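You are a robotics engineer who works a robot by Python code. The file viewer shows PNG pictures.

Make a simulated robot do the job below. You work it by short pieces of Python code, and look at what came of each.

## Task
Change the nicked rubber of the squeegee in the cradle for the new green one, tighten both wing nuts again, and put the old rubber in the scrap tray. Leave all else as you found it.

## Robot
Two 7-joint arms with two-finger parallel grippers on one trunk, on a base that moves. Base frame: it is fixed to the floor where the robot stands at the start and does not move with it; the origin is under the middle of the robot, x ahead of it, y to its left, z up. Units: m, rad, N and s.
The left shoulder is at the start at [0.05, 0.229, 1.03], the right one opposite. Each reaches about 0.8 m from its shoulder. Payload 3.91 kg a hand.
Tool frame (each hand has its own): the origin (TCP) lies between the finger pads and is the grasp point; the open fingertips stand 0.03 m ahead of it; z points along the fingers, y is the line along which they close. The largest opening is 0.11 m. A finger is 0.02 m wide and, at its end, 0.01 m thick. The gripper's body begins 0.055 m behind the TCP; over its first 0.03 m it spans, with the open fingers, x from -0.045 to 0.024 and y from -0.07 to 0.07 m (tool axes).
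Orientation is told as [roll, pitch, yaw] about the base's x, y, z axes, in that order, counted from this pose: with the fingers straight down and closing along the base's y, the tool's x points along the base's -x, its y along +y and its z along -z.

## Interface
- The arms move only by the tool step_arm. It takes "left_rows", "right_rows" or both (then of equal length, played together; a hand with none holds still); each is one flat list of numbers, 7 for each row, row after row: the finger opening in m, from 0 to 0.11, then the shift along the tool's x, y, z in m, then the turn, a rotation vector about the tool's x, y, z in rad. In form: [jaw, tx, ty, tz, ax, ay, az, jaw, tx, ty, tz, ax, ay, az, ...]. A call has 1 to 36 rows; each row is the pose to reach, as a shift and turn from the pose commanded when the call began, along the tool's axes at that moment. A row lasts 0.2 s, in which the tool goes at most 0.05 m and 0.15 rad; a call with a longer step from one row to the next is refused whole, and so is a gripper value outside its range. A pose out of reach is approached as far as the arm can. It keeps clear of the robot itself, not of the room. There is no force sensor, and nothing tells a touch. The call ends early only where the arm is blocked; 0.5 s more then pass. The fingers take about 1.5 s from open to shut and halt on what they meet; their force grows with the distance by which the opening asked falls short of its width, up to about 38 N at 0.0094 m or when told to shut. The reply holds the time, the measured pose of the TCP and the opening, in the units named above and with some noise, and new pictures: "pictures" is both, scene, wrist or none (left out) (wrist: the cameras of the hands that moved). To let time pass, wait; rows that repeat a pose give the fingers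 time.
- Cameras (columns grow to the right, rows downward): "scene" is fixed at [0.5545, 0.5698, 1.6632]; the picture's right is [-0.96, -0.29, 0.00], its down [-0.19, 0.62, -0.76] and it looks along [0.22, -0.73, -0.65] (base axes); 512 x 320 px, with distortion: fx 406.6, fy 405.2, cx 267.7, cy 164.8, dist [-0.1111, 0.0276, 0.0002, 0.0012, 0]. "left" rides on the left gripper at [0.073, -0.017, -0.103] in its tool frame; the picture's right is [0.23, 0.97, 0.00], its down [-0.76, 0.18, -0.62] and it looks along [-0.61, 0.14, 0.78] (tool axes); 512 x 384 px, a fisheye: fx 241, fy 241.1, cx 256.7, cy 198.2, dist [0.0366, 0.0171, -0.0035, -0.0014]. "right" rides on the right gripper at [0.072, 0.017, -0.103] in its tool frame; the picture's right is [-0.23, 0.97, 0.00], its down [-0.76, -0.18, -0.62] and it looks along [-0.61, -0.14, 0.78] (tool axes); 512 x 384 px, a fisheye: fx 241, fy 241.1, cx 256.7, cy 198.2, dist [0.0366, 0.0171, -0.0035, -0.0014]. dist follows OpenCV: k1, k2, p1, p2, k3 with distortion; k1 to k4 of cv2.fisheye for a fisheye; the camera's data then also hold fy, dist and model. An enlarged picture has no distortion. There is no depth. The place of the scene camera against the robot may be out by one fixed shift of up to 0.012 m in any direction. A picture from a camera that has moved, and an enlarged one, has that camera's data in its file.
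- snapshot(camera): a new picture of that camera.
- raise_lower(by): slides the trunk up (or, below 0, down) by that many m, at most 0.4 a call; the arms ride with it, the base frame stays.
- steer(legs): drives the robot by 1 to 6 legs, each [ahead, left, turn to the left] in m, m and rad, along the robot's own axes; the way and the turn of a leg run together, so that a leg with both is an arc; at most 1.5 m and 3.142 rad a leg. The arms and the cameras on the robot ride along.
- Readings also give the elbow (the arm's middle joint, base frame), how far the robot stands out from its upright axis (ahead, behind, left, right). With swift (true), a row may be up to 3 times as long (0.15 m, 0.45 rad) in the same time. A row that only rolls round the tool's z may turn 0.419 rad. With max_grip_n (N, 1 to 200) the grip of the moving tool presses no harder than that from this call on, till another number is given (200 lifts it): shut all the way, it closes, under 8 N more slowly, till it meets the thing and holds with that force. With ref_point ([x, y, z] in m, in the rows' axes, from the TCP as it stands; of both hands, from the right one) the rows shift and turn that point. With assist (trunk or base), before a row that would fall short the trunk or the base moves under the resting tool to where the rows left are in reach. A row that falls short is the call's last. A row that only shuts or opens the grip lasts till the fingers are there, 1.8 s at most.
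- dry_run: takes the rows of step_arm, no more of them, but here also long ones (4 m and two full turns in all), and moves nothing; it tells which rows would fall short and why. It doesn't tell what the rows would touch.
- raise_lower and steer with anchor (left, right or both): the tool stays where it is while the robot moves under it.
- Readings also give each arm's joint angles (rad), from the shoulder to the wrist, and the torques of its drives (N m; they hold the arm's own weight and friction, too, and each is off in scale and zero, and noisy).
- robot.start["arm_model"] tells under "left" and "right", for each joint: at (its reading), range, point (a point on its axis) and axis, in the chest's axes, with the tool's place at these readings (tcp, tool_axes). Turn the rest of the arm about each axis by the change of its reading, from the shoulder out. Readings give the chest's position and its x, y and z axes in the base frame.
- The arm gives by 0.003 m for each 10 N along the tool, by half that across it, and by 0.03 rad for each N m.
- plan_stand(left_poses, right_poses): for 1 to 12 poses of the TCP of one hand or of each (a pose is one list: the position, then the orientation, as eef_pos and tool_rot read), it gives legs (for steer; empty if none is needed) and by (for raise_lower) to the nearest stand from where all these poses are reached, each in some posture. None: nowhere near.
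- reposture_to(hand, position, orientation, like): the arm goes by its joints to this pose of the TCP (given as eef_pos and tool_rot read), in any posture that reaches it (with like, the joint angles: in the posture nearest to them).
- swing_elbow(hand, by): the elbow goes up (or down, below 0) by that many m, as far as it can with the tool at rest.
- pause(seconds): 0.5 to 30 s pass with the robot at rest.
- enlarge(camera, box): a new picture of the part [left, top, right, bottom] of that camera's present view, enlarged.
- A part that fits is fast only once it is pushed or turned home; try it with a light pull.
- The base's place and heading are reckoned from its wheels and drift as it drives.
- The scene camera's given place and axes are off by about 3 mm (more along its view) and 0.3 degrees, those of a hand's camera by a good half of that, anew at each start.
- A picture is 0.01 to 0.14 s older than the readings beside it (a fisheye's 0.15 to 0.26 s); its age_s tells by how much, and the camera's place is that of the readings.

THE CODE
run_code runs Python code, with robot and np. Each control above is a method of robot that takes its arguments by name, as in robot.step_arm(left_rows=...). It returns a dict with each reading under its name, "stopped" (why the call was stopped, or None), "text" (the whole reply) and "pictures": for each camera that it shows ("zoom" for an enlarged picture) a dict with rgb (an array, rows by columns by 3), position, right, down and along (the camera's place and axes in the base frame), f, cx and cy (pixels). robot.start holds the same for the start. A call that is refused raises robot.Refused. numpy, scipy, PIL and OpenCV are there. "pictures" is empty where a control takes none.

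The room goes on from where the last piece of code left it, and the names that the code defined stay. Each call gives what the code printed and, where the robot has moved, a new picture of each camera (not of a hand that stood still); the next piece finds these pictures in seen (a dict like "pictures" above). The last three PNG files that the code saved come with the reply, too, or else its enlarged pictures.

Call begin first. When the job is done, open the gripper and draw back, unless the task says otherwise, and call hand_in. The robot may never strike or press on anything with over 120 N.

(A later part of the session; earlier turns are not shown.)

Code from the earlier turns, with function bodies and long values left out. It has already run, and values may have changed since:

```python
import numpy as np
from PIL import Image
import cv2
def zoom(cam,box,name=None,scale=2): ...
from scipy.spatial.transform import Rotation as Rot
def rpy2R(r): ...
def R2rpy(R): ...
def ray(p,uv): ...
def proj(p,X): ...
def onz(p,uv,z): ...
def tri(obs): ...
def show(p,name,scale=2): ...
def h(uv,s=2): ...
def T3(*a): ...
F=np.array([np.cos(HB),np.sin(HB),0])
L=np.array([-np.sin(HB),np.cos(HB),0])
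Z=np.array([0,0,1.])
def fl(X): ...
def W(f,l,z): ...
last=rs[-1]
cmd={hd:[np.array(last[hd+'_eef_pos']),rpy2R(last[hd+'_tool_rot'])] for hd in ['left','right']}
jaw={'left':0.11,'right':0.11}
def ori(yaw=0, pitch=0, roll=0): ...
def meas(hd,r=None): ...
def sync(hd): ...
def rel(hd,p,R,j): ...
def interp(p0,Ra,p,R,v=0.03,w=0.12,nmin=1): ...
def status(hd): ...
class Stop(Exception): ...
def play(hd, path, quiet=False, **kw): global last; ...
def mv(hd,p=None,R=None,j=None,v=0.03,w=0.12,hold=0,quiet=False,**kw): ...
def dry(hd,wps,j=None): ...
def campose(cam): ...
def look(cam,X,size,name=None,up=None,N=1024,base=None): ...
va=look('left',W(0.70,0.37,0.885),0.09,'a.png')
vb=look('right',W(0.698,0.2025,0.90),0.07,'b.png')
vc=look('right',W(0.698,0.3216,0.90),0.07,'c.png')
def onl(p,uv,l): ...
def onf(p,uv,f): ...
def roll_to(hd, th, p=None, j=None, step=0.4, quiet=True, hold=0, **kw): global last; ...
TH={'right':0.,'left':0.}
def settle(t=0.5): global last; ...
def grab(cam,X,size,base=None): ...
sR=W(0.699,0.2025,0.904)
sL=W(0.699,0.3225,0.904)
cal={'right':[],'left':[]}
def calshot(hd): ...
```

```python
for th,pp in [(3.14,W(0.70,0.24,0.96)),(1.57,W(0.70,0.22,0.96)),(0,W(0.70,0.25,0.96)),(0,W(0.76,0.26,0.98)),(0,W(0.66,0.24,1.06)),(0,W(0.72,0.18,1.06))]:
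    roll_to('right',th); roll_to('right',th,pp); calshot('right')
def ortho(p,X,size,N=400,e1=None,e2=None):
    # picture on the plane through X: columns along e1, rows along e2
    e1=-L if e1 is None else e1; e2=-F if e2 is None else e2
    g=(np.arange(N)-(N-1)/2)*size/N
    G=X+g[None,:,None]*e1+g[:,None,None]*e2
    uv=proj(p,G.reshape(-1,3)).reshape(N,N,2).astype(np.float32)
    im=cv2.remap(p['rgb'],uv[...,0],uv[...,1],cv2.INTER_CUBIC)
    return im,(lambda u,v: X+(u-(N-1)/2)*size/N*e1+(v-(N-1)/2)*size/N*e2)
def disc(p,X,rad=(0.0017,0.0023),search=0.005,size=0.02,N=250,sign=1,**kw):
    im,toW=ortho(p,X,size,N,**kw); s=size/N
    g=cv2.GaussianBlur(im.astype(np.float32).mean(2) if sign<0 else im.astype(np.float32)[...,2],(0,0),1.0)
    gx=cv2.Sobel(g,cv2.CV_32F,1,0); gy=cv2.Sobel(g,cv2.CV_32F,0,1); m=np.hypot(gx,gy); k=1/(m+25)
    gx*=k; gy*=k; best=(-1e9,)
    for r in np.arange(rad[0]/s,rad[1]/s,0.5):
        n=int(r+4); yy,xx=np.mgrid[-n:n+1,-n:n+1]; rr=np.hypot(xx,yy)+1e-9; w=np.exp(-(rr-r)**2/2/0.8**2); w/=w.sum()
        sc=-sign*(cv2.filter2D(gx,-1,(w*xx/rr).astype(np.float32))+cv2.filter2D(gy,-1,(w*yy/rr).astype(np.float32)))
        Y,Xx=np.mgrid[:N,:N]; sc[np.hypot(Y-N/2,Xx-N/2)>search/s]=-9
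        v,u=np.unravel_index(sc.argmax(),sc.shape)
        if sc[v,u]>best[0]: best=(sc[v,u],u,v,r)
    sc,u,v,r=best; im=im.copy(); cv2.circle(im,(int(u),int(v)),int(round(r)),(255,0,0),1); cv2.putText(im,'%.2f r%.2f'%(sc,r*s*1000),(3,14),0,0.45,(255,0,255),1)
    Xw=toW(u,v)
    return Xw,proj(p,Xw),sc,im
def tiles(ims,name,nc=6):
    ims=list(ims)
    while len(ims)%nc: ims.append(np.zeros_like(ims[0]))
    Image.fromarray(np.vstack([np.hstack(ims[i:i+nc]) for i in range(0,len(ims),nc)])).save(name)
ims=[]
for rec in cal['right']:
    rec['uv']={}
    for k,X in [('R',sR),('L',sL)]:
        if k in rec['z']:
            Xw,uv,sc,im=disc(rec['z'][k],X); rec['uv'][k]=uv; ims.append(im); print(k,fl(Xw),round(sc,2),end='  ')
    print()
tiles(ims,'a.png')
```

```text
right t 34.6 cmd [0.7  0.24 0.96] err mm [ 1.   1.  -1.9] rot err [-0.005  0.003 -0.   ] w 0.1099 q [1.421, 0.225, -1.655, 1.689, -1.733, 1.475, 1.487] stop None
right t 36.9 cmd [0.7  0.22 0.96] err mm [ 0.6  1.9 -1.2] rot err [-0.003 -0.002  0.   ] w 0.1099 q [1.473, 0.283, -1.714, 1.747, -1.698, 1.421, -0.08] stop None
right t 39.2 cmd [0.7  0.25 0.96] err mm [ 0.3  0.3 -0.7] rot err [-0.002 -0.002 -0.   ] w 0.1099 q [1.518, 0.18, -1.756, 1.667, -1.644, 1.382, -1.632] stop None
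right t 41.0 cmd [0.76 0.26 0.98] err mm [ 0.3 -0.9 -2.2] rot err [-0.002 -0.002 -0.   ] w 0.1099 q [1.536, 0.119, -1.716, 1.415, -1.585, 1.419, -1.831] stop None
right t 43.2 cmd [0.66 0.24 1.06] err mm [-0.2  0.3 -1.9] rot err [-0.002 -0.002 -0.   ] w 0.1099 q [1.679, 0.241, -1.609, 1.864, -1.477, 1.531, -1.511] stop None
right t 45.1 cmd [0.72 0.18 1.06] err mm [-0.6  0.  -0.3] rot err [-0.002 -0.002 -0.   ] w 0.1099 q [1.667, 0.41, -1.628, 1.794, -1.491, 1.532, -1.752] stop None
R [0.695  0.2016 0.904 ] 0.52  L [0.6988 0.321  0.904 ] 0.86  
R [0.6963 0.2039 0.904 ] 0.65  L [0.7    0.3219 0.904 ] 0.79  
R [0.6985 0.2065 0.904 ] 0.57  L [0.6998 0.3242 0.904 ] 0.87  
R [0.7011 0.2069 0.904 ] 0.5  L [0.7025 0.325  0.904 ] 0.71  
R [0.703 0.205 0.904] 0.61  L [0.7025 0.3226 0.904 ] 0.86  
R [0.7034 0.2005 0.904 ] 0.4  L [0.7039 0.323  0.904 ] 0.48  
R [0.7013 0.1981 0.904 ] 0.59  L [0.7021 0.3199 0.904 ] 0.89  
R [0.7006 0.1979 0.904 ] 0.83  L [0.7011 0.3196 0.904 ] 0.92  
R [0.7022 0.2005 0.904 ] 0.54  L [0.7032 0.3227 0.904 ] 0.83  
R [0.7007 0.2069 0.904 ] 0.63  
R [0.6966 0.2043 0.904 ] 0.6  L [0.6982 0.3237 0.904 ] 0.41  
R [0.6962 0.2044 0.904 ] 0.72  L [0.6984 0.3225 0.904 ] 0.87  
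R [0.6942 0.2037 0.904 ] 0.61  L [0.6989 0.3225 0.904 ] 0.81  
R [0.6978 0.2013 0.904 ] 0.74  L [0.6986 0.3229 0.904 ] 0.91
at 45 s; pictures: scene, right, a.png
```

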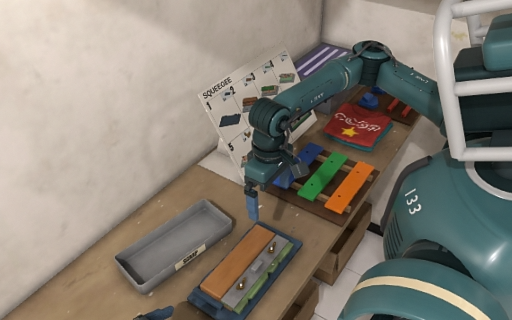

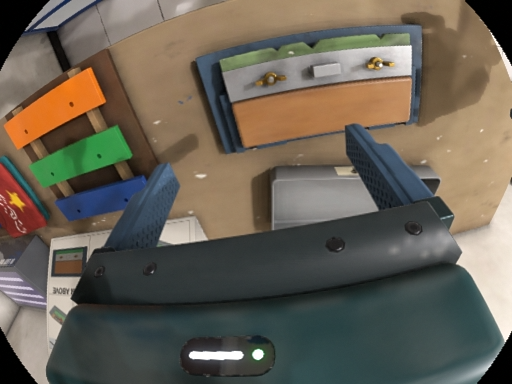

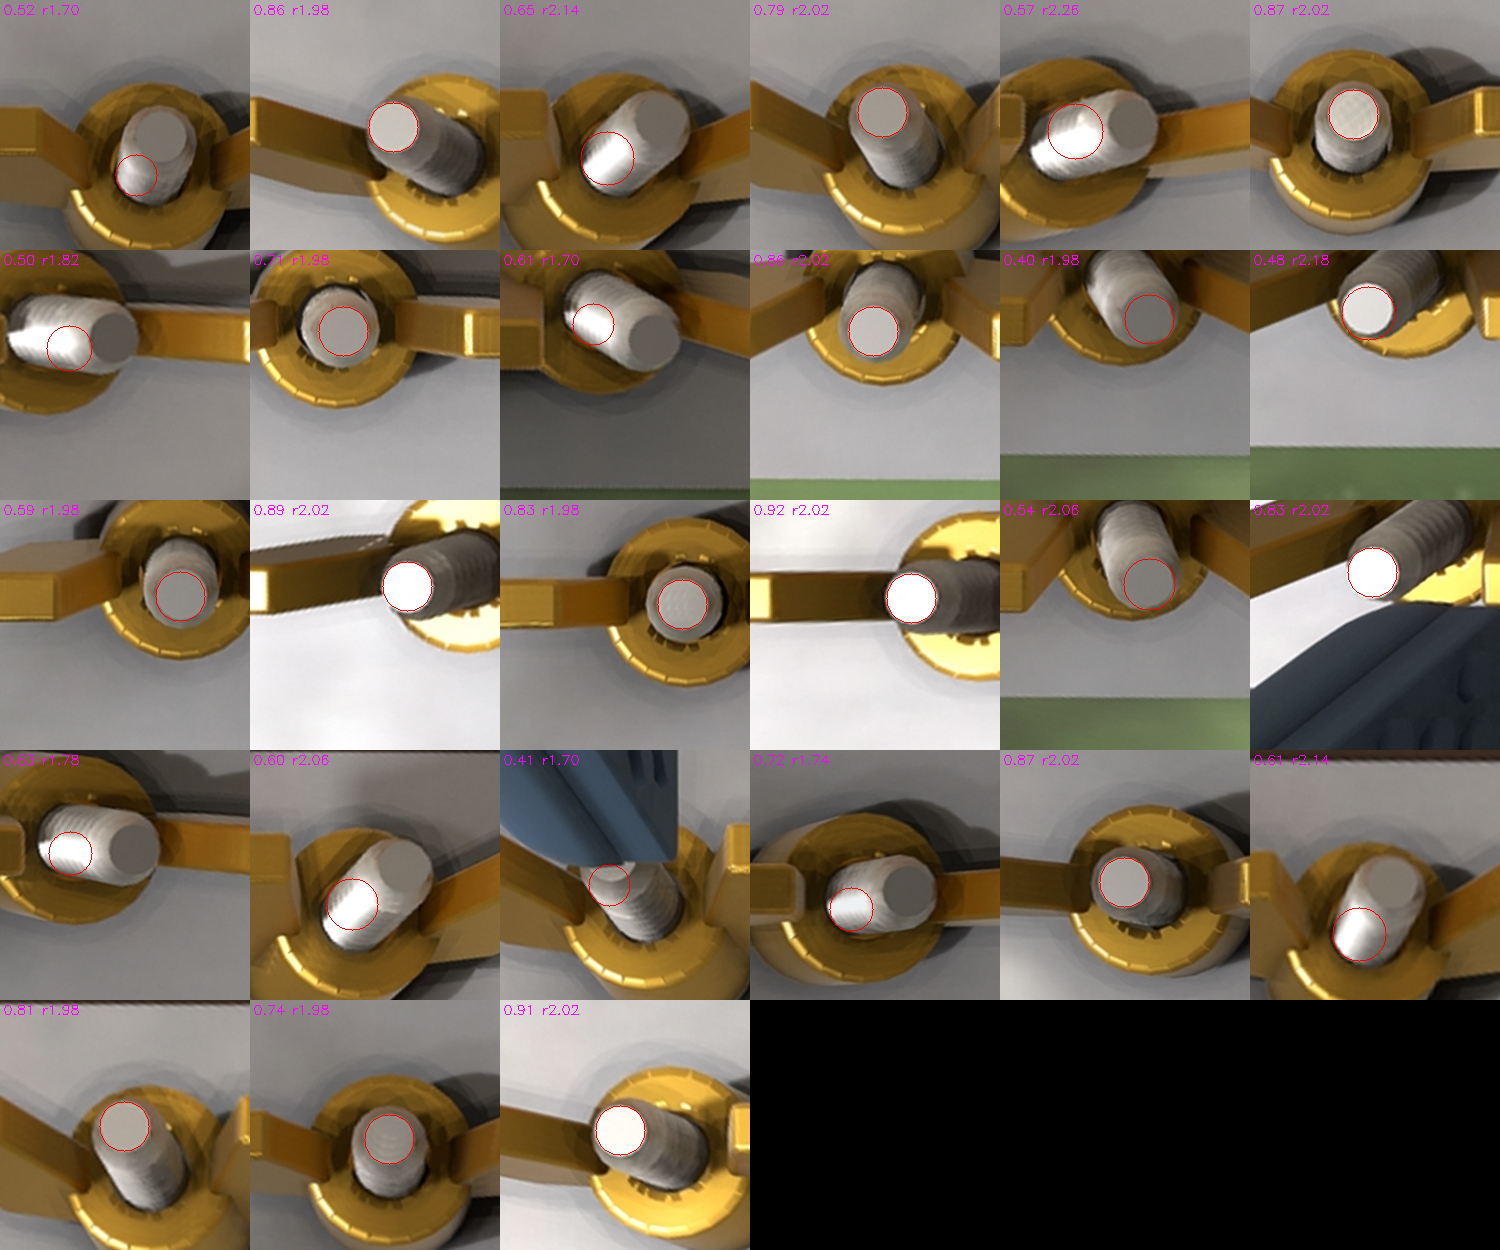

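```python
def disc(p,X,rad=(0.00195,0.00206),search=0.006,size=0.02,N=250,flat=1.0,**kw):
    im,toW=ortho(p,X,size,N,**kw); s=size/N
    g=cv2.GaussianBlur(im.astype(np.float32)[...,2],(0,0),1.0)
    gx=cv2.Sobel(g,cv2.CV_32F,1,0); gy=cv2.Sobel(g,cv2.CV_32F,0,1); m=np.hypot(gx,gy); k=1/(m+15)
    gx*=k; gy*=k; best=(-1e9,)
    for r in np.arange(rad[0]/s,rad[1]/s,0.5):
        n=int(r+4); yy,xx=np.mgrid[-n:n+1,-n:n+1]; rr=np.hypot(xx,yy)+1e-9; w=np.exp(-(rr-r)**2/2/0.8**2); w/=w.sum()
        cx,cy=xx/rr,yy/rr; f32=lambda a:a.astype(np.float32)
        sc=cv2.filter2D(gx*gx-gy*gy,-1,f32(w*(cx*cx-cy*cy)))+cv2.filter2D(2*gx*gy,-1,f32(w*2*cx*cy))
        wi=f32(rr<r-3); wi/=wi.sum()
        sc-=flat*cv2.filter2D(m*k,-1,wi)
        Y,Xx=np.mgrid[:N,:N]; sc[np.hypot(Y-N/2,Xx-N/2)>search/s]=-9
        v,u=np.unravel_index(sc.argmax(),sc.shape)
        if sc[v,u]>best[0]: best=(sc[v,u],u,v,r)
    sc,u,v,r=best; im=im.copy(); cv2.circle(im,(int(u),int(v)),int(round(r)),(255,0,0),1); cv2.putText(im,'%.2f r%.2f'%(sc,r*s*1000),(3,14),0,0.45,(255,0,255),1)
    Xw=toW(u,v)
    return Xw,proj(p,Xw),sc,im
ims=[]
for rec in cal['right']:
    rec['uv']={}
    for k,X in [('R',sR),('L',sL)]:
        if k in rec['z']:
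            Xw,uv,sc,im=disc(rec['z'][k],X); rec['uv'][k]=uv; ims.append(im)
del cal['right'][10]['uv']['L']
tiles(ims,'a.png')
from scipy.optimize import least_squares
# nominal mounting, from the pictures' data against the readings
def mount(hd):
    ts=[];Rs=[]
    for rec in cal[hd]:
        p,R=rec['meas']; b=rec['base']
        ts.append(R.T@(b['position']-p)); Rs.append(R.T@np.array([b['right'],b['down'],b['along']]).T)
    print('mount',np.mean(ts,0),np.std(ts,0))
    return np.mean(ts,0),Rot.from_matrix(Rs).mean().as_matrix()
MT={'right':mount('right')}
def fitcal(hd,src):
    t0,Rm=MT[hd]
    def res(x):
        out=[]
        for rec in cal[hd]:
            p,R=rec[src]
            if src=='meas':
                b=rec['base']; R=np.array([b['right'],b['down'],b['along']]).T@Rm.T; p=b['position']-R@t0
            Rc=R@Rot.from_rotvec(x[3:6]).as_matrix()@Rm; o=p+R@(t0+x[:3])
            for k,uv in rec['uv'].items():
                z=rec['z'][k]; X=x[6:9] if k=='R' else x[9:12]
                d=Rc@np.array([(uv[0]-z['cx'])/z['f'],(uv[1]-z['cy'])/z['f'],1]); d/=np.linalg.norm(d)
                e=(X-o)-d*((X-o)@d); out+=list(e/0.0006)
        return np.r_[out,x[:3]/0.002,x[3:6]/0.003]
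    s=least_squares(res,np.r_[np.zeros(6),sR,sL],x_scale=0.001)
    C=np.linalg.inv(s.jac.T@s.jac)
    print(src,'dt mm',s.x[:3]*1000,'dr',s.x[3:6],'R',fl(s.x[6:9]),'L',fl(s.x[9:12]),'rms mm',np.sqrt(np.mean(s.fun[:-6]**2)*1.5)*0.6); print(' sd',np.sqrt(np.diag(C))*1000)
    return s.x
xm=fitcal('right','meas'); xc=fitcal('right','cmd')
```

```text
mount [ 0.0727  0.0175 -0.1032] [0.0016 0.0014 0.0009]
meas dt mm [-2.4695 -0.7201 -0.115 ] dr [-0.0009 -0.0026  0.0008] R [0.7006 0.201  0.9069] L [0.7013 0.3216 0.9064] rms mm 0.5742156328967374
 sd [0.5535 0.5333 1.9982 2.3223 2.3386 2.4474 0.2304 0.2971 2.2184 0.255  0.3629 2.2442]
cmd dt mm [-2.2369 -1.1402  0.    ] dr [ 0.001  -0.0037 -0.0012] R [0.7015 0.1993 0.9077] L [0.702  0.3201 0.9079] rms mm 0.35601191678108973
 sd [0.5537 0.5337 2.     2.3219 2.3351 2.4468 0.2301 0.2961 2.2128 0.2548 0.3624 2.2375]
at 45 s; pictures: a.png
```

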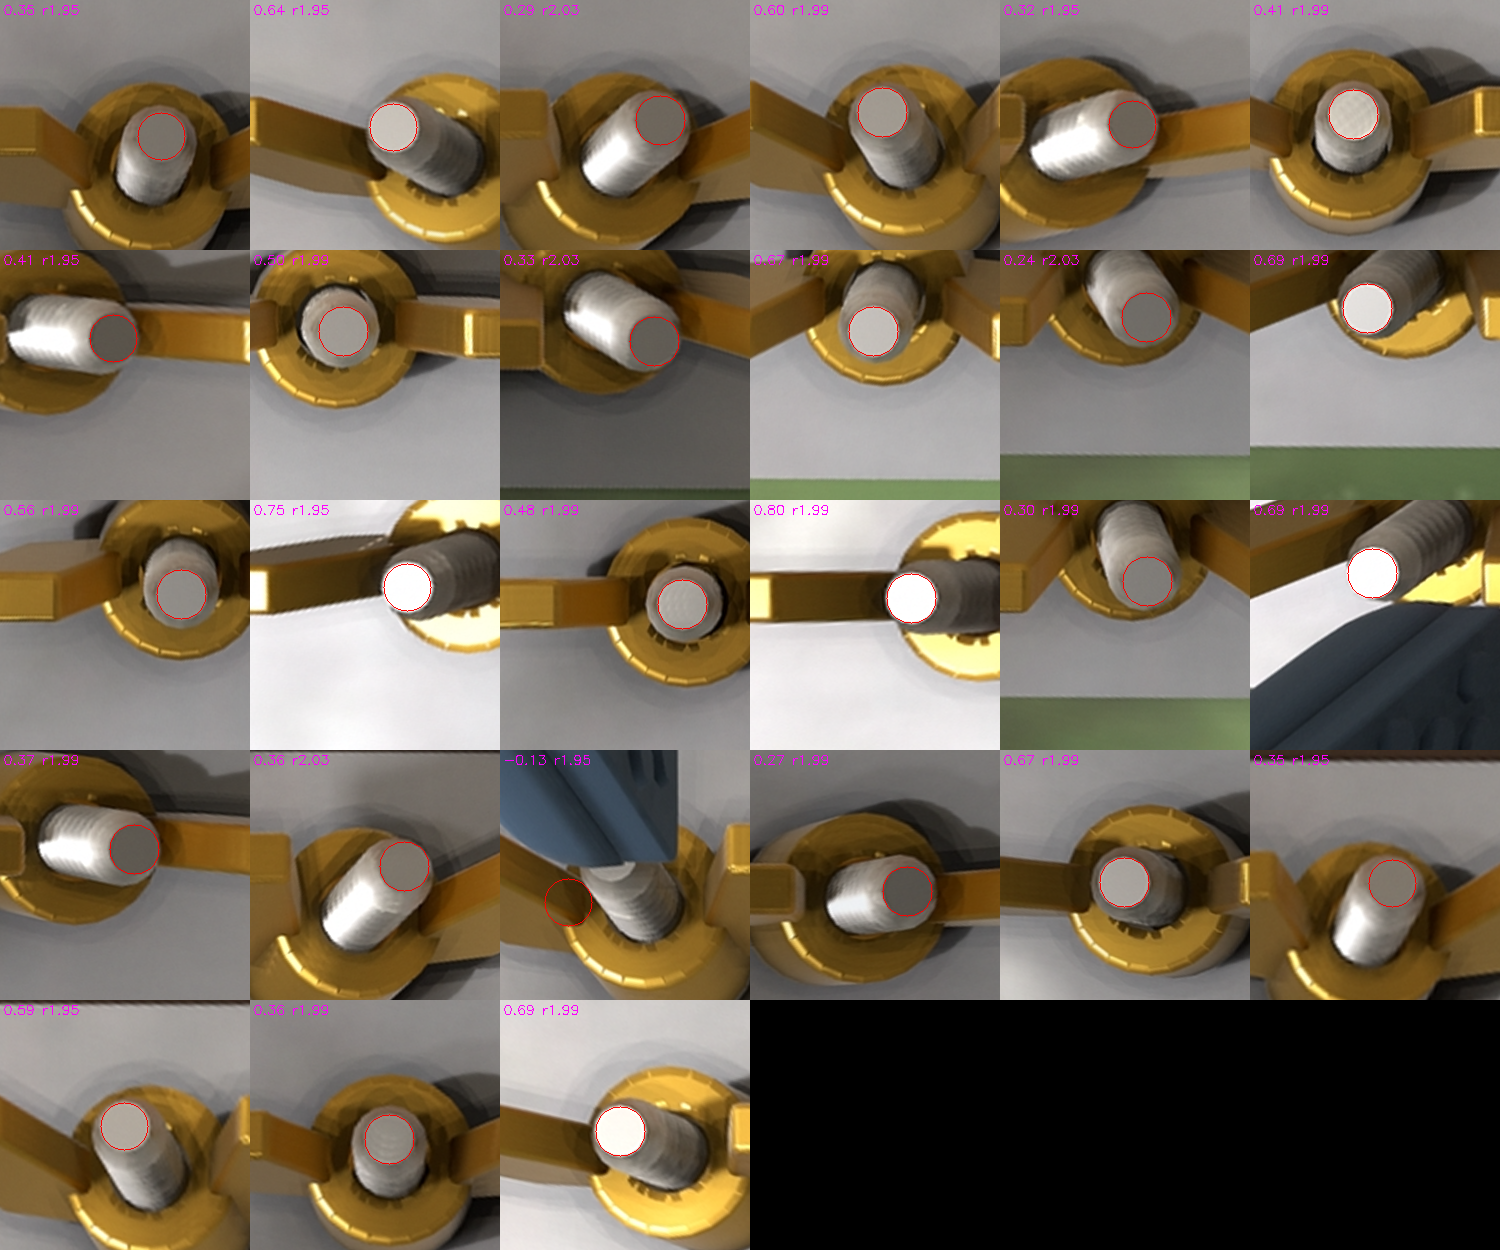

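```python
for rec in cal['right'][:8]:
    p,R=rec['meas']; print(fl(rec['base']['position']-(p+R@MT['right'][0]))*1000, fl(rec['base']['position']-(rec['cmd'][0]+rec['cmd'][1]@MT['right'][0]))*1000)
roll_to('right',0,W(0.68,-0.02,1.06))
mv('left',W(0.69,0.45,1.05))
mv('left',W(0.70,0.30,1.03),ori())
mv('left',W(0.70,0.262,1.0),ori())
TH['left']=0.
sR=W(0.701,0.2,0.906); sL=W(0.701,0.321,0.906)
```

```text
[-1.0632  2.0417 -1.2957] [-0.8431  2.2095 -3.0413]
[-0.2869  0.7306  0.0396] [-0.0334  0.2154 -1.1413]
[-1.644   2.8465  0.8491] [-1.7243  2.1586 -0.5413]
[-1.145   2.7805 -1.1963] [-0.7022  2.2501 -1.7413]
[-2.3189 -0.1853  0.3753] [-1.194   1.0492 -0.9413]
[-0.7944  2.0585  0.3587] [ 0.2554  3.0967 -0.6413]
[-2.0842  0.6681 -0.0763] [-1.3551  1.9314 -0.8413]
[-0.1009  1.475  -1.4413] [-0.2988  1.4259 -1.4413]
left t 47.9 cmd [0.69 0.45 1.05] err mm [-2.8 -1.6  1.1] rot err [ 0.    -0.003 -0.003] w 0.1101 q [1.127, 1.351, -1.292, 1.937, 2.347, -1.044, -1.318] stop None
left t 51.5 cmd [0.7  0.3  1.03] err mm [-1.4  0.6  0.3] rot err [-0.    -0.001  0.006] w 0.1101 q [1.548, 0.529, -1.559, 1.93, 1.55, -1.578, 1.396] stop None
left t 52.2 cmd [0.7   0.262 1.   ] err mm [-0.4 -0.7 -1.8] rot err [ 0.002 -0.002  0.005] w 0.1101 q [1.491, 0.405, -1.595, 1.852, 1.484, -1.539, 1.442] stop None
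at 52 s; pictures: scene, right, left
```

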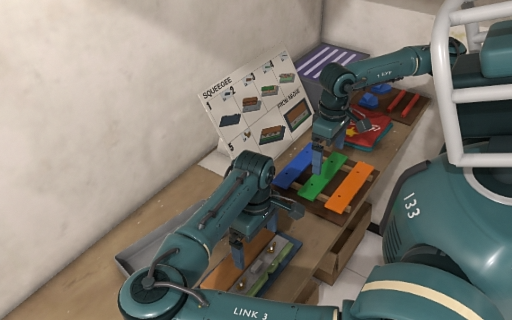

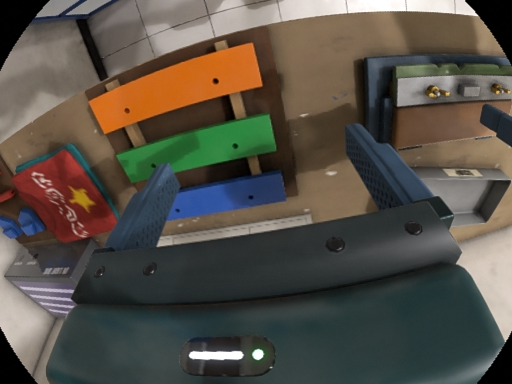

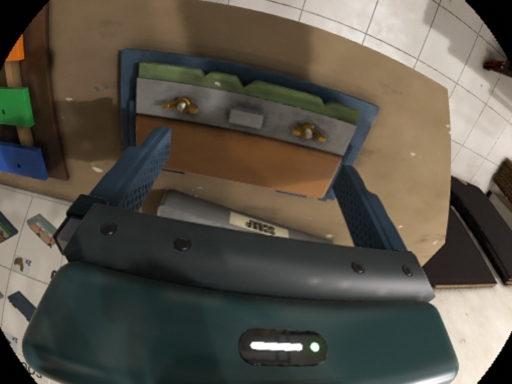

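```python
for th in [-1.3,-0.6,0,0.8,1.57,2.35,3.14,3.9]:
    roll_to('left',th); calshot('left')
for th,pp in [(3.14,W(0.70,0.28,0.96)),(1.57,W(0.70,0.22,0.96)),(0,W(0.71,0.27,0.965)),(0,W(0.76,0.26,0.98)),(0,W(0.66,0.28,1.06)),(0,W(0.72,0.34,1.06))]:
    roll_to('left',th); roll_to('left',th,pp); calshot('left')
ims=[]
for rec in cal['left']:
    rec['uv']={}
    for k,X in [('R',sR),('L',sL)]:
        if k in rec['z']:
            Xw,uv,sc,im=disc(rec['z'][k],X,search=0.007); ims.append(im)
            if sc>0.12: rec['uv'][k]=uv
tiles(ims,'a.png')
MT['left']=mount('left')
xml=fitcal('left','meas'); xcl=fitcal('left','cmd')
```

```text
left t 53.9 cmd [0.7   0.262 1.   ] err mm [-1.4 -1.5 -2.4] rot err [ 0.002 -0.001 -0.002] w 0.1101 q [1.457, 0.401, -1.559, 1.848, 1.463, -1.571, 2.735] stop None
left t 55.3 cmd [0.7   0.262 1.   ] err mm [-1.4  0.5 -1.8] rot err [-0.003 -0.005 -0.   ] w 0.1101 q [1.463, 0.405, -1.576, 1.852, 1.459, -1.552, 2.037] stop None
left t 56.6 cmd [0.7   0.262 1.   ] err mm [-0.6 -2.3 -1.4] rot err [-0.004 -0.003  0.001] w 0.1101 q [1.475, 0.403, -1.595, 1.848, 1.466, -1.532, 1.438] stop None
left t 57.9 cmd [0.7   0.262 1.   ] err mm [-0.6 -1.1 -1. ] rot err [-0.004  0.    -0.003] w 0.1101 q [1.492, 0.403, -1.616, 1.847, 1.48, -1.513, 0.635] stop None
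left t 59.4 cmd [0.7   0.262 1.   ] err mm [ 0.8  0.8 -0.7] rot err [-0.003 -0.    -0.003] w 0.1101 q [1.51, 0.401, -1.635, 1.843, 1.492, -1.497, -0.136] stop None
left t 60.7 cmd [0.7   0.262 1.   ] err mm [-0.1 -1.7 -1.9] rot err [-0.001  0.003  0.003] w 0.1101 q [1.506, 0.4, -1.649, 1.841, 1.489, -1.485, -0.911] stop None
left t 62.1 cmd [0.7   0.262 1.   ] err mm [-0.4 -0.6 -1.3] rot err [-0.     0.003 -0.002] w 0.1101 q [1.504, 0.396, -1.663, 1.834, 1.484, -1.473, -1.707] stop None
left t 63.4 cmd [0.7   0.262 1.   ] err mm [-0.5 -0.4 -2. ] rot err [ 0.003  0.001 -0.   ] w 0.1101 q [1.508, 0.393, -1.667, 1.836, 1.485, -1.473, -2.461] stop None
left t 65.7 cmd [0.7  0.28 0.96] err mm [-1.4 -0.6  0.1] rot err [ 0.     0.    -0.001] w 0.1101 q [1.443, 0.445, -1.714, 1.845, 1.405, -1.41, -1.731] stop None
left t 68.4 cmd [0.7  0.22 0.96] err mm [-0.7 -1.5  0.1] rot err [-0.004  0.004 -0.002] w 0.1101 q [1.358, 0.262, -1.614, 1.712, 1.354, -1.499, -0.12] stop None
left t 70.9 cmd [0.71  0.27  0.965] err mm [-0.1 -1.3  0. ] rot err [ 0.001 -0.001  0.001] w 0.1101 q [1.258, 0.41, -1.484, 1.792, 1.281, -1.593, 1.356] stop None
left t 72.5 cmd [0.76 0.26 0.98] err mm [-0.2 -0.7 -0.8] rot err [ 0.001 -0.001  0.001] w 0.1101 q [1.319, 0.33, -1.471, 1.58, 1.332, -1.587, 1.223] stop None
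left t 74.7 cmd [0.66 0.28 1.06] err mm [ 0.4 -0.2 -0.4] rot err [ 0.001 -0.    -0.001] w 0.1101 q [1.393, 0.461, -1.356, 2.035, 1.484, -1.761, 1.538] stop None
left t 76.5 cmd [0.72 0.34 1.06] err mm [-1.2  0.1 -0.1] rot err [ 0.001 -0.    -0.001] w 0.1101 q [1.407, 0.616, -1.347, 1.906, 1.484, -1.735, 1.255] stop None
mount [ 0.0727 -0.0166 -0.1025] [0.0011 0.0009 0.0009]
meas dt mm [-0.4123 -0.0169  0.0257] dr [ 0.002  -0.002  -0.0014] R [0.7025 0.2005 0.9045] L [0.7027 0.3201 0.9048] rms mm 0.4958872703437597
 sd [0.5503 0.5362 1.9992 2.3206 2.2943 2.4433 0.2515 0.3644 2.2429 0.2265 0.3007 2.2265]
cmd dt mm [-0.6328 -0.2937  0.    ] dr [-0.0007 -0.0022  0.0016] R [0.7022 0.2012 0.9059] L [0.7027 0.3206 0.9063] rms mm 0.41149919293682763
 sd [0.5492 0.5362 2.     2.3241 2.2943 2.4448 0.2515 0.3631 2.241  0.2266 0.3005 2.2243]
at 76 s; pictures: scene, left, a.png
```

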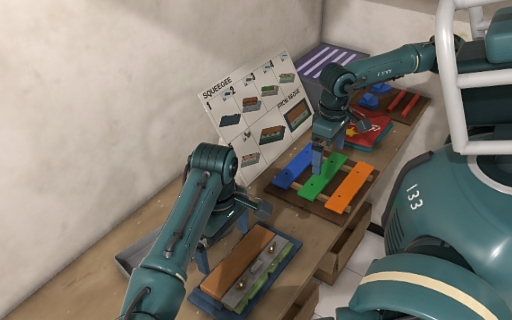

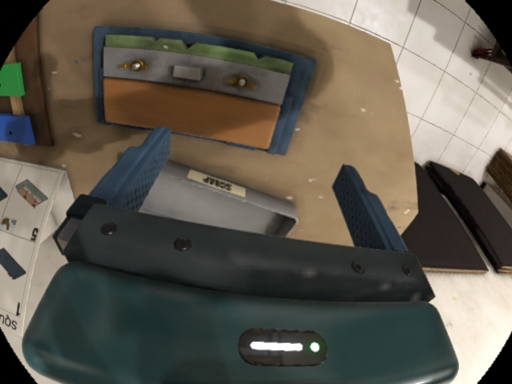

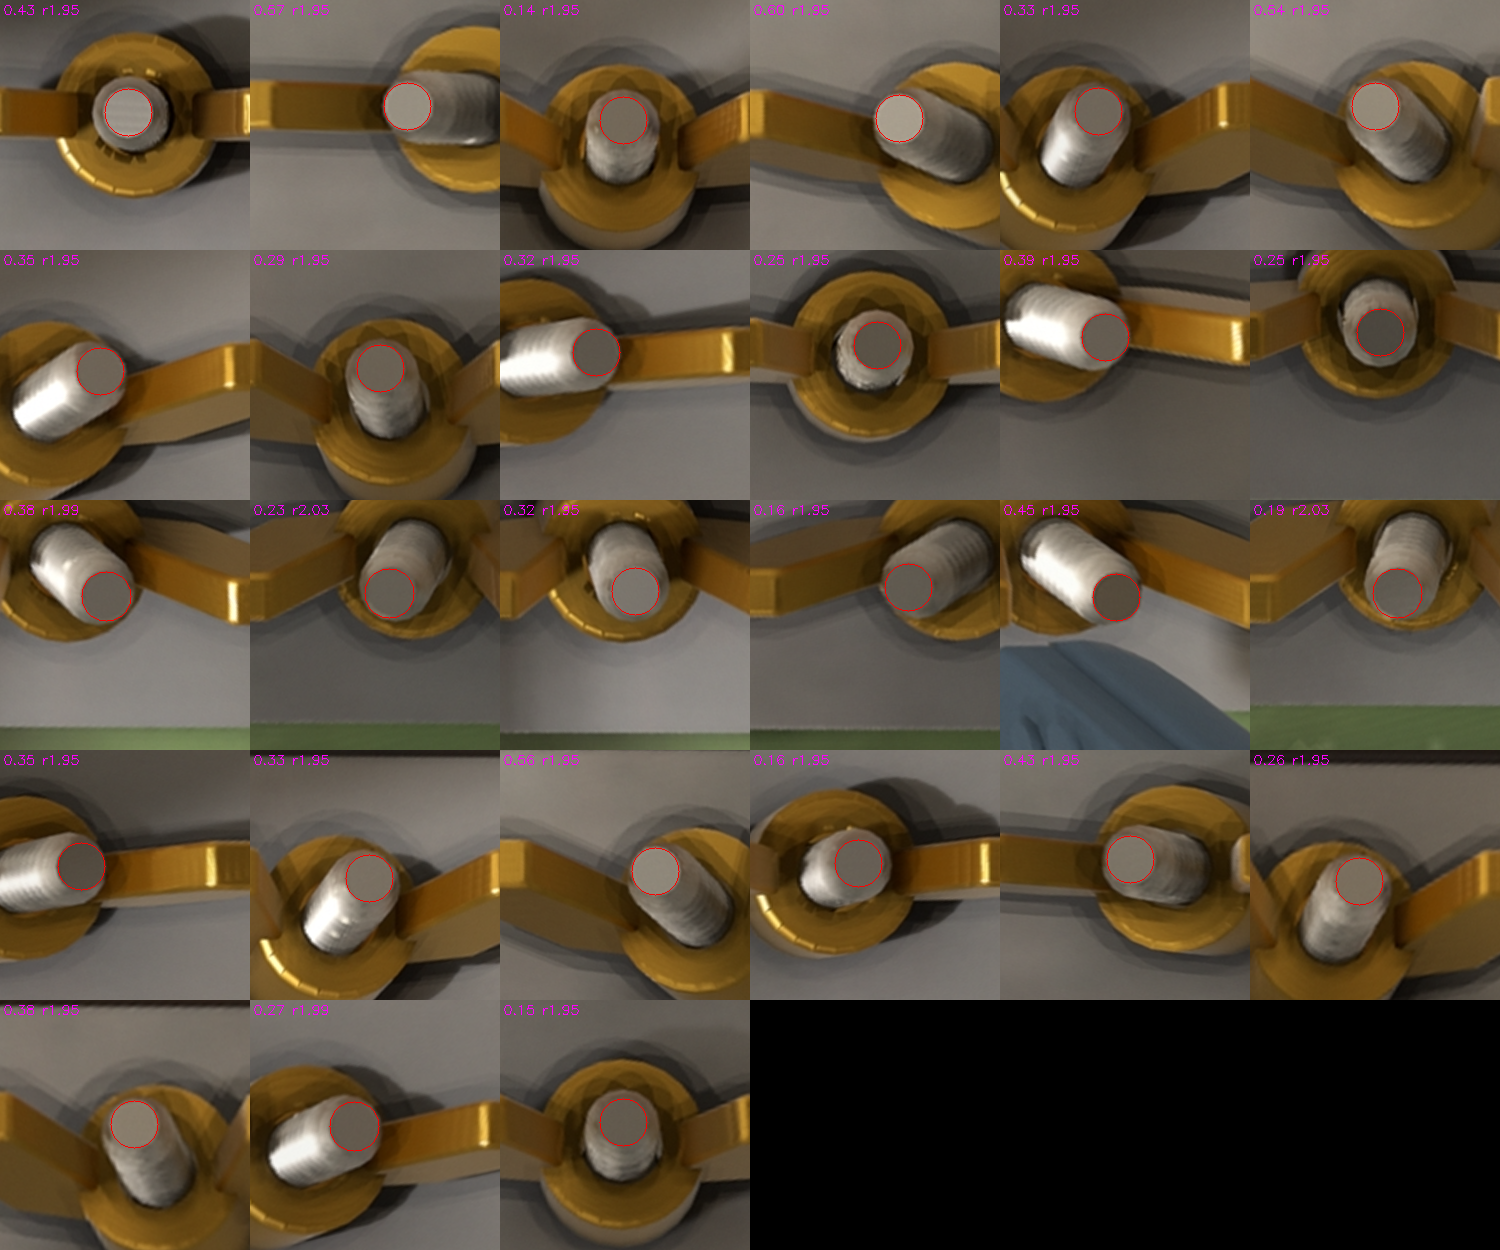

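```python
CAL={'right':xc[:6].copy(),'left':xcl[:6].copy()}
ST={'right':{'R':xc[6:9].copy(),'L':xc[9:12].copy()},'left':{'R':xcl[6:9].copy(),'L':xcl[9:12].copy()}}
def fix(p,hd):
    if hd=='scene': return p
    t0,Rm=MT[hd]; x=CAL[hd]; pp,R=cmd[hd]
    Rc=R@Rot.from_rotvec(x[3:6]).as_matrix()@Rm
    q=dict(p); q['position']=pp+R@(t0+x[:3]); q['right'],q['down'],q['along']=Rc.T
    return q
def campose(cam):
    return fix(robot.snapshot(camera=cam)['pictures'][cam],cam)
def look(cam,X,size,name=None,up=None,N=1024,base=None,over=1.1):
    b=base or campose(cam)
    X=np.array(X); o=np.array(b['position']); d=X-o; dist=np.linalg.norm(d); d/=dist
    if up is None: up=Z if abs(d[2])<0.75 else F
    rt=np.cross(d,up); rt/=np.linalg.norm(rt); dn=np.cross(d,rt)
    cs=np.array([X+over*size/2*(np.cos(a)*rt+np.sin(a)*dn) for a in np.linspace(0,2*np.pi,16,endpoint=False)])
    uv=proj(b,cs); H,Wd=b['rgb'].shape[:2]
    box=[max(0,uv[:,0].min()),max(0,uv[:,1].min()),min(Wd,uv[:,0].max()),min(H,uv[:,1].max())]
    z=fix(robot.enlarge(camera=cam,box=[int(round(v)) for v in box])['pictures']['zoom'],cam)
    f=N*dist/size
    v={'position':np.array(z['position']),'right':rt,'down':dn,'along':d,'f':f,'cx':(N-1)/2,'cy':(N-1)/2,'src':z}
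    Kv=np.array([[f,0,v['cx']],[0,f,v['cy']],[0,0,1]]); Kz=np.array([[z['f'],0,z['cx']],[0,z['f'],z['cy']],[0,0,1]])
    Hm=Kz@np.array([z['right'],z['down'],z['along']])@np.array([rt,dn,d]).T@np.linalg.inv(Kv)
    v['rgb']=cv2.warpPerspective(z['rgb'],Hm,(N,N),flags=cv2.INTER_CUBIC|cv2.WARP_INVERSE_MAP)
    if name: Image.fromarray(v['rgb']).save(name)
    return v
b=campose('left')
for uv in [(392,42),(412,175),(300,8)]: print('bench edge',fl(onz(b,uv,0.855)))
def viewer(X,ang,dist=0.125,z=0.945,pitch=1.05):
    # left hand looks at X from the left, turned by ang toward the front
    u=np.cos(ang)*L-np.sin(ang)*F
    p=X+dist*u; p[2]=z
    return p,ori(-np.pi/2+ang,pitch)
pv,Rv=viewer(ST['left']['L'],0.6)
pv2,Rv2=viewer(ST['left']['R'],0.6)
print(fl(pv),fl(pv2))
dry('left',[(pv+0.08*Z,Rv),(pv,Rv),(pv2,Rv2)])
```

```text
bench edge [0.6049 0.4876 0.855 ]
bench edge [0.7782 0.6272 0.855 ]
bench edge [0.6072 0.3642 0.855 ]
[0.6321 0.4238 0.945 ] [0.6316 0.3044 0.945 ]
every row is in reach
at 76 s; pictures: scene
```

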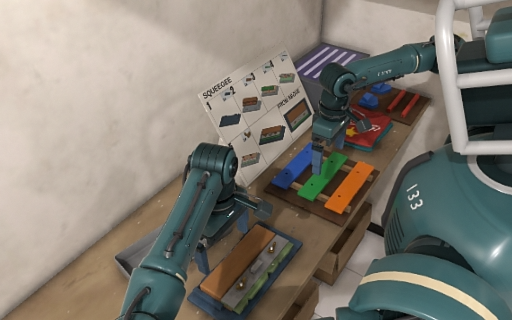

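```python
mv('left',pv+0.08*Z,Rv)
mv('left',pv,Rv)
sL=ST['right']['L']; sR=ST['right']['R']
roll_to('right',0,sL+0.10*Z,j=0.046)
roll_to('right',0,sL+0.045*Z,j=0.046); settle(); status('right')
va=look('left',ST['left']['L']+0.005*Z,0.09,'a.png')
vb=look('right',sL+0.005*Z,0.08,'b.png')
```

```text
left t 79.4 cmd [0.6321 0.4238 1.025 ] err mm [-0.3 -0.5 -2.4] rot err [-0.003  0.002  0.   ] w 0.1101 q [0.883, 1.62, -1.457, 2.426, 1.672, -0.154, -0.571] stop None
left t 80.7 cmd [0.6321 0.4238 0.945 ] err mm [-0.2  0.9 -1.1] rot err [0.002 0.003 0.001] w 0.1101 q [0.552, 1.48, -1.333, 2.269, 2.164, -0.035, -1.234] stop None
right t 84.7 cmd [0.702  0.3201 0.9529] err mm [-0.3  2.5 -2.5] rot err [-0.005  0.002  0.001] w 0.0457 q [1.494, -0.052, -1.772, 1.421, -1.62, 1.368, -1.646] stop None
at 85 s; pictures: scene, right, left, a.png, b.png
```

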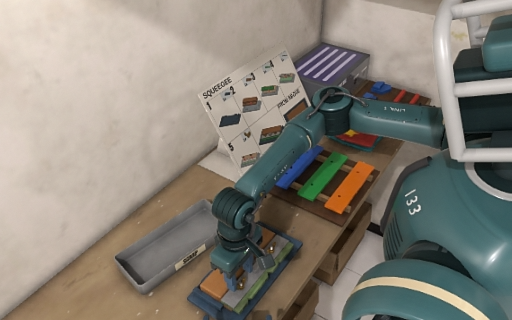

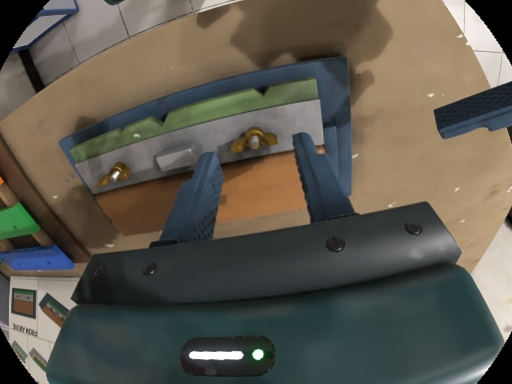

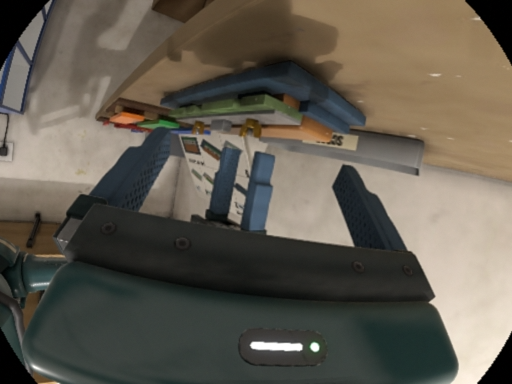

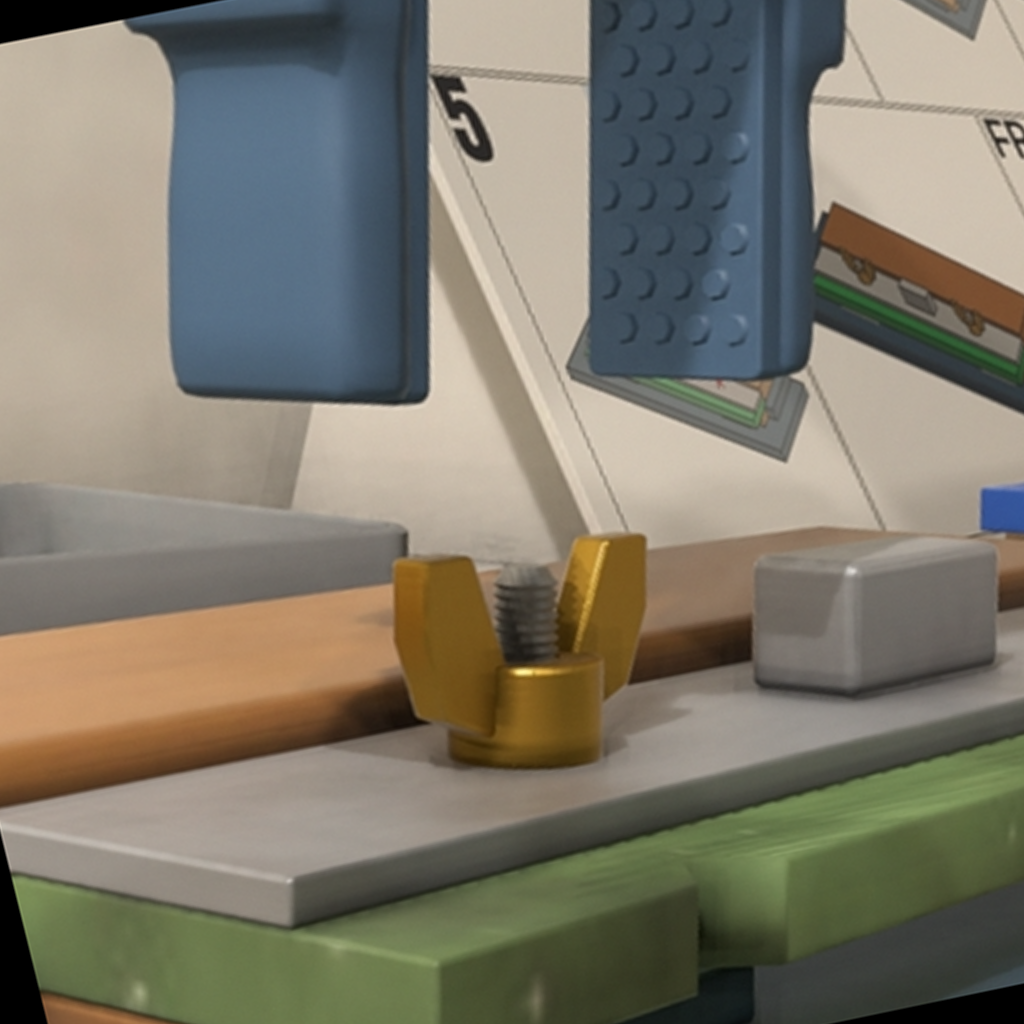

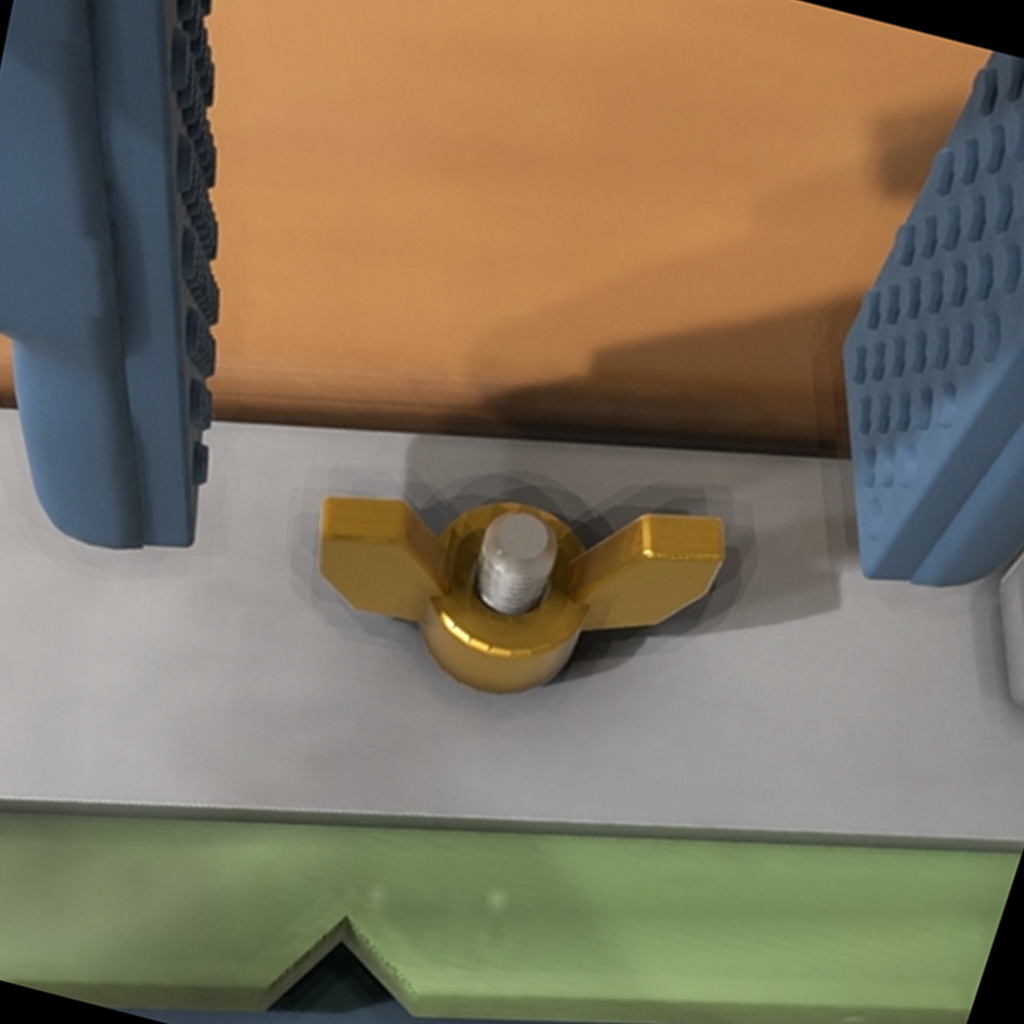

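```python
zt=cmd['right'][0][2]-0.030
a=fl(onz(vb,(192,545),zt)); b=fl(onz(vb,(864,577),zt)); print(a,b,(a+b)/2,'cmd',fl(cmd['right'][0]))
Xw,uv,sc,im=disc(vb['src'],sL); print('stud',fl(Xw),sc)
for uv in [(322,500),(323,535),(723,519),(723,558)]: print(fl(onz(vb,uv,sL[2]+0.0015)))
ZG=0.0203
roll_to('right',np.pi,j=0.044)
roll_to('right',np.pi,sL+0.033*Z); roll_to('right',np.pi,sL+ZG*Z); settle(); status('right')
va=look('left',ST['left']['L']+0.0*Z,0.09,'a.png')
vb=look('right',sL,0.08,'b.png')
Xw,uv,sc,im=disc(vb['src'],sL); print('stud',fl(Xw),sc)
```

```text
[0.6932 0.3439 0.9229] [0.6932 0.2953 0.9229] [0.6932 0.3196 0.9229] cmd [0.702  0.3201 0.9529]
stud [0.7023 0.3186 0.9079] 0.30149317
[0.7039 0.3348 0.9094]
[0.7008 0.3346 0.9094]
[0.704  0.3024 0.9094]
[0.7005 0.3026 0.9094]
right t 88.3 cmd [0.702  0.3201 0.9282] err mm [ 0.4  1.9 -1.1] rot err [ 0.003  0.002 -0.001] w 0.0442 q [1.4, -0.047, -1.74, 1.398, -1.712, 1.384, 1.484] stop None
stud [0.7024 0.3192 0.9079] 0.20737696
at 88 s; pictures: scene, right, a.png, b.png
```

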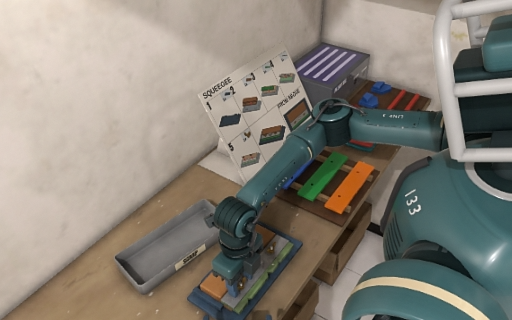

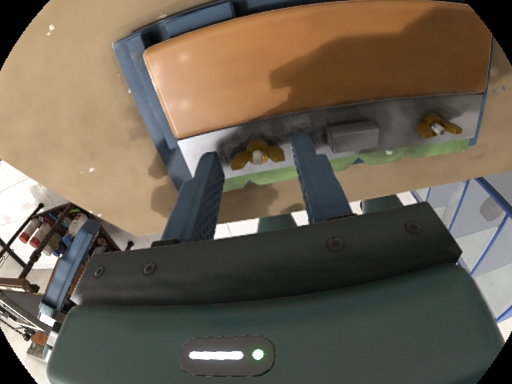

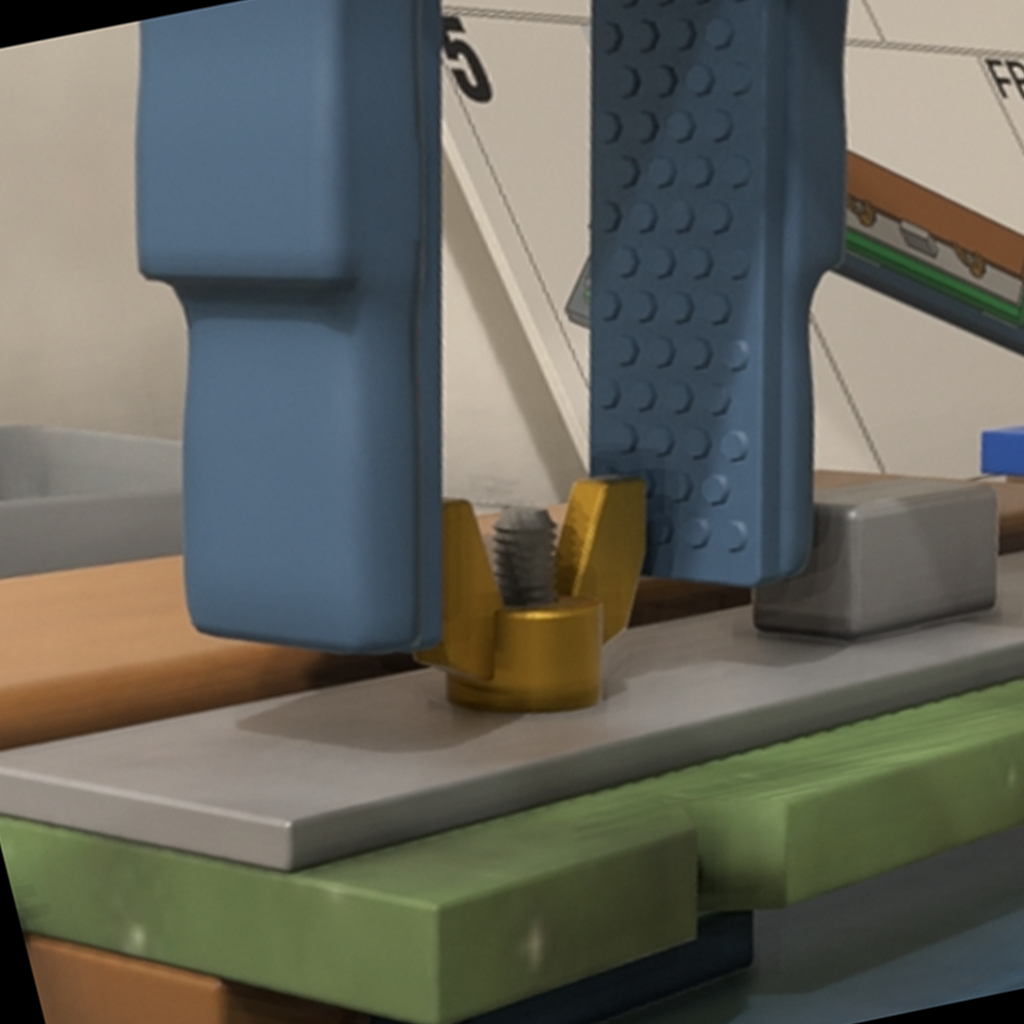

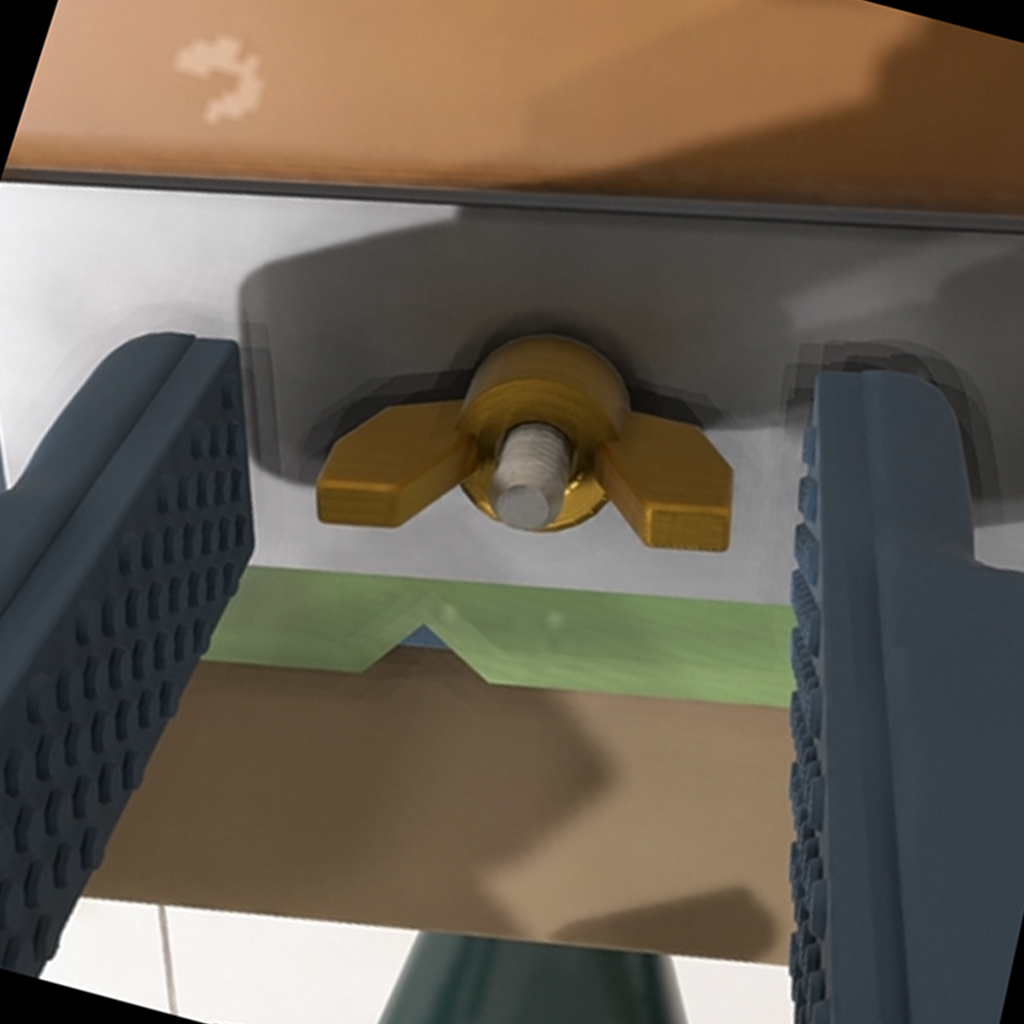

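```python
sL=W(0.7023,0.3191,0.9079)
def setjaw(hd,j,quiet=False,**kw):
    return play(hd,[(cmd[hd][0],cmd[hd][1],j)],quiet,**kw)
def tq(hd): return np.array(last[hd+'_joint torques'])
roll_to('right',np.pi,sL+ZG*Z); settle(); print('free',tq('right'))
setjaw('right',0.020); settle(); status('right'); print('grip',tq('right'))
v0=look('left',ST['left']['L'],0.09)
for th in [np.pi-0.15,np.pi-0.4,np.pi-0.8]:
    roll_to('right',th,step=0.12); status('right'); print(tq('right'))
va=look('left',ST['left']['L'],0.09,'a.png')
vb=look('right',sL,0.08,'b.png')
```

```text
free [10.09  0.15  4.38  1.4  -0.02 -0.04 -0.06]
right t 90.0 cmd [0.7023 0.3191 0.9282] err mm [ 0.4  0.3 -2.7] rot err [ 0.001  0.003 -0.001] w 0.0308 q [1.4, -0.045, -1.74, 1.4, -1.712, 1.384, 1.482] stop None
right t 90.5 cmd [0.7023 0.3191 0.9282] err mm [ 0.4  0.3 -2.7] rot err [ 0.001  0.003 -0.001] w 0.0308 q [1.4, -0.045, -1.74, 1.4, -1.712, 1.384, 1.482] stop None
grip [10.08  0.    4.57  1.44 -0.03 -0.18 -0.05]
right t 91.3 cmd [0.7023 0.3191 0.9282] err mm [ 0.   0.3 -2.6] rot err [-0.001 -0.001  0.   ] w 0.0308 q [1.405, -0.044, -1.745, 1.403, -1.709, 1.379, 1.337] stop None
[10.02  0.64  4.42  2.    0.19  0.18 -0.23]
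right t 92.9 cmd [0.7023 0.3191 0.9282] err mm [-0.   1.4 -0.5] rot err [ 0.005 -0.    -0.   ] w 0.0308 q [1.412, -0.044, -1.752, 1.405, -1.7, 1.372, 1.087] stop None
[11.68  0.47  5.29  1.82 -0.04 -0.02 -0.04]
right t 94.1 cmd [0.7023 0.3191 0.9282] err mm [ 0.2  1.3 -0.5] rot err [ 0.004 -0.    -0.   ] w 0.0308 q [1.422, -0.045, -1.765, 1.405, -1.688, 1.361, 0.686] stop None
[11.55  0.01  5.03  0.89 -0.05 -0.05 -0.14]
at 94 s; pictures: scene, right, a.png, b.png
```

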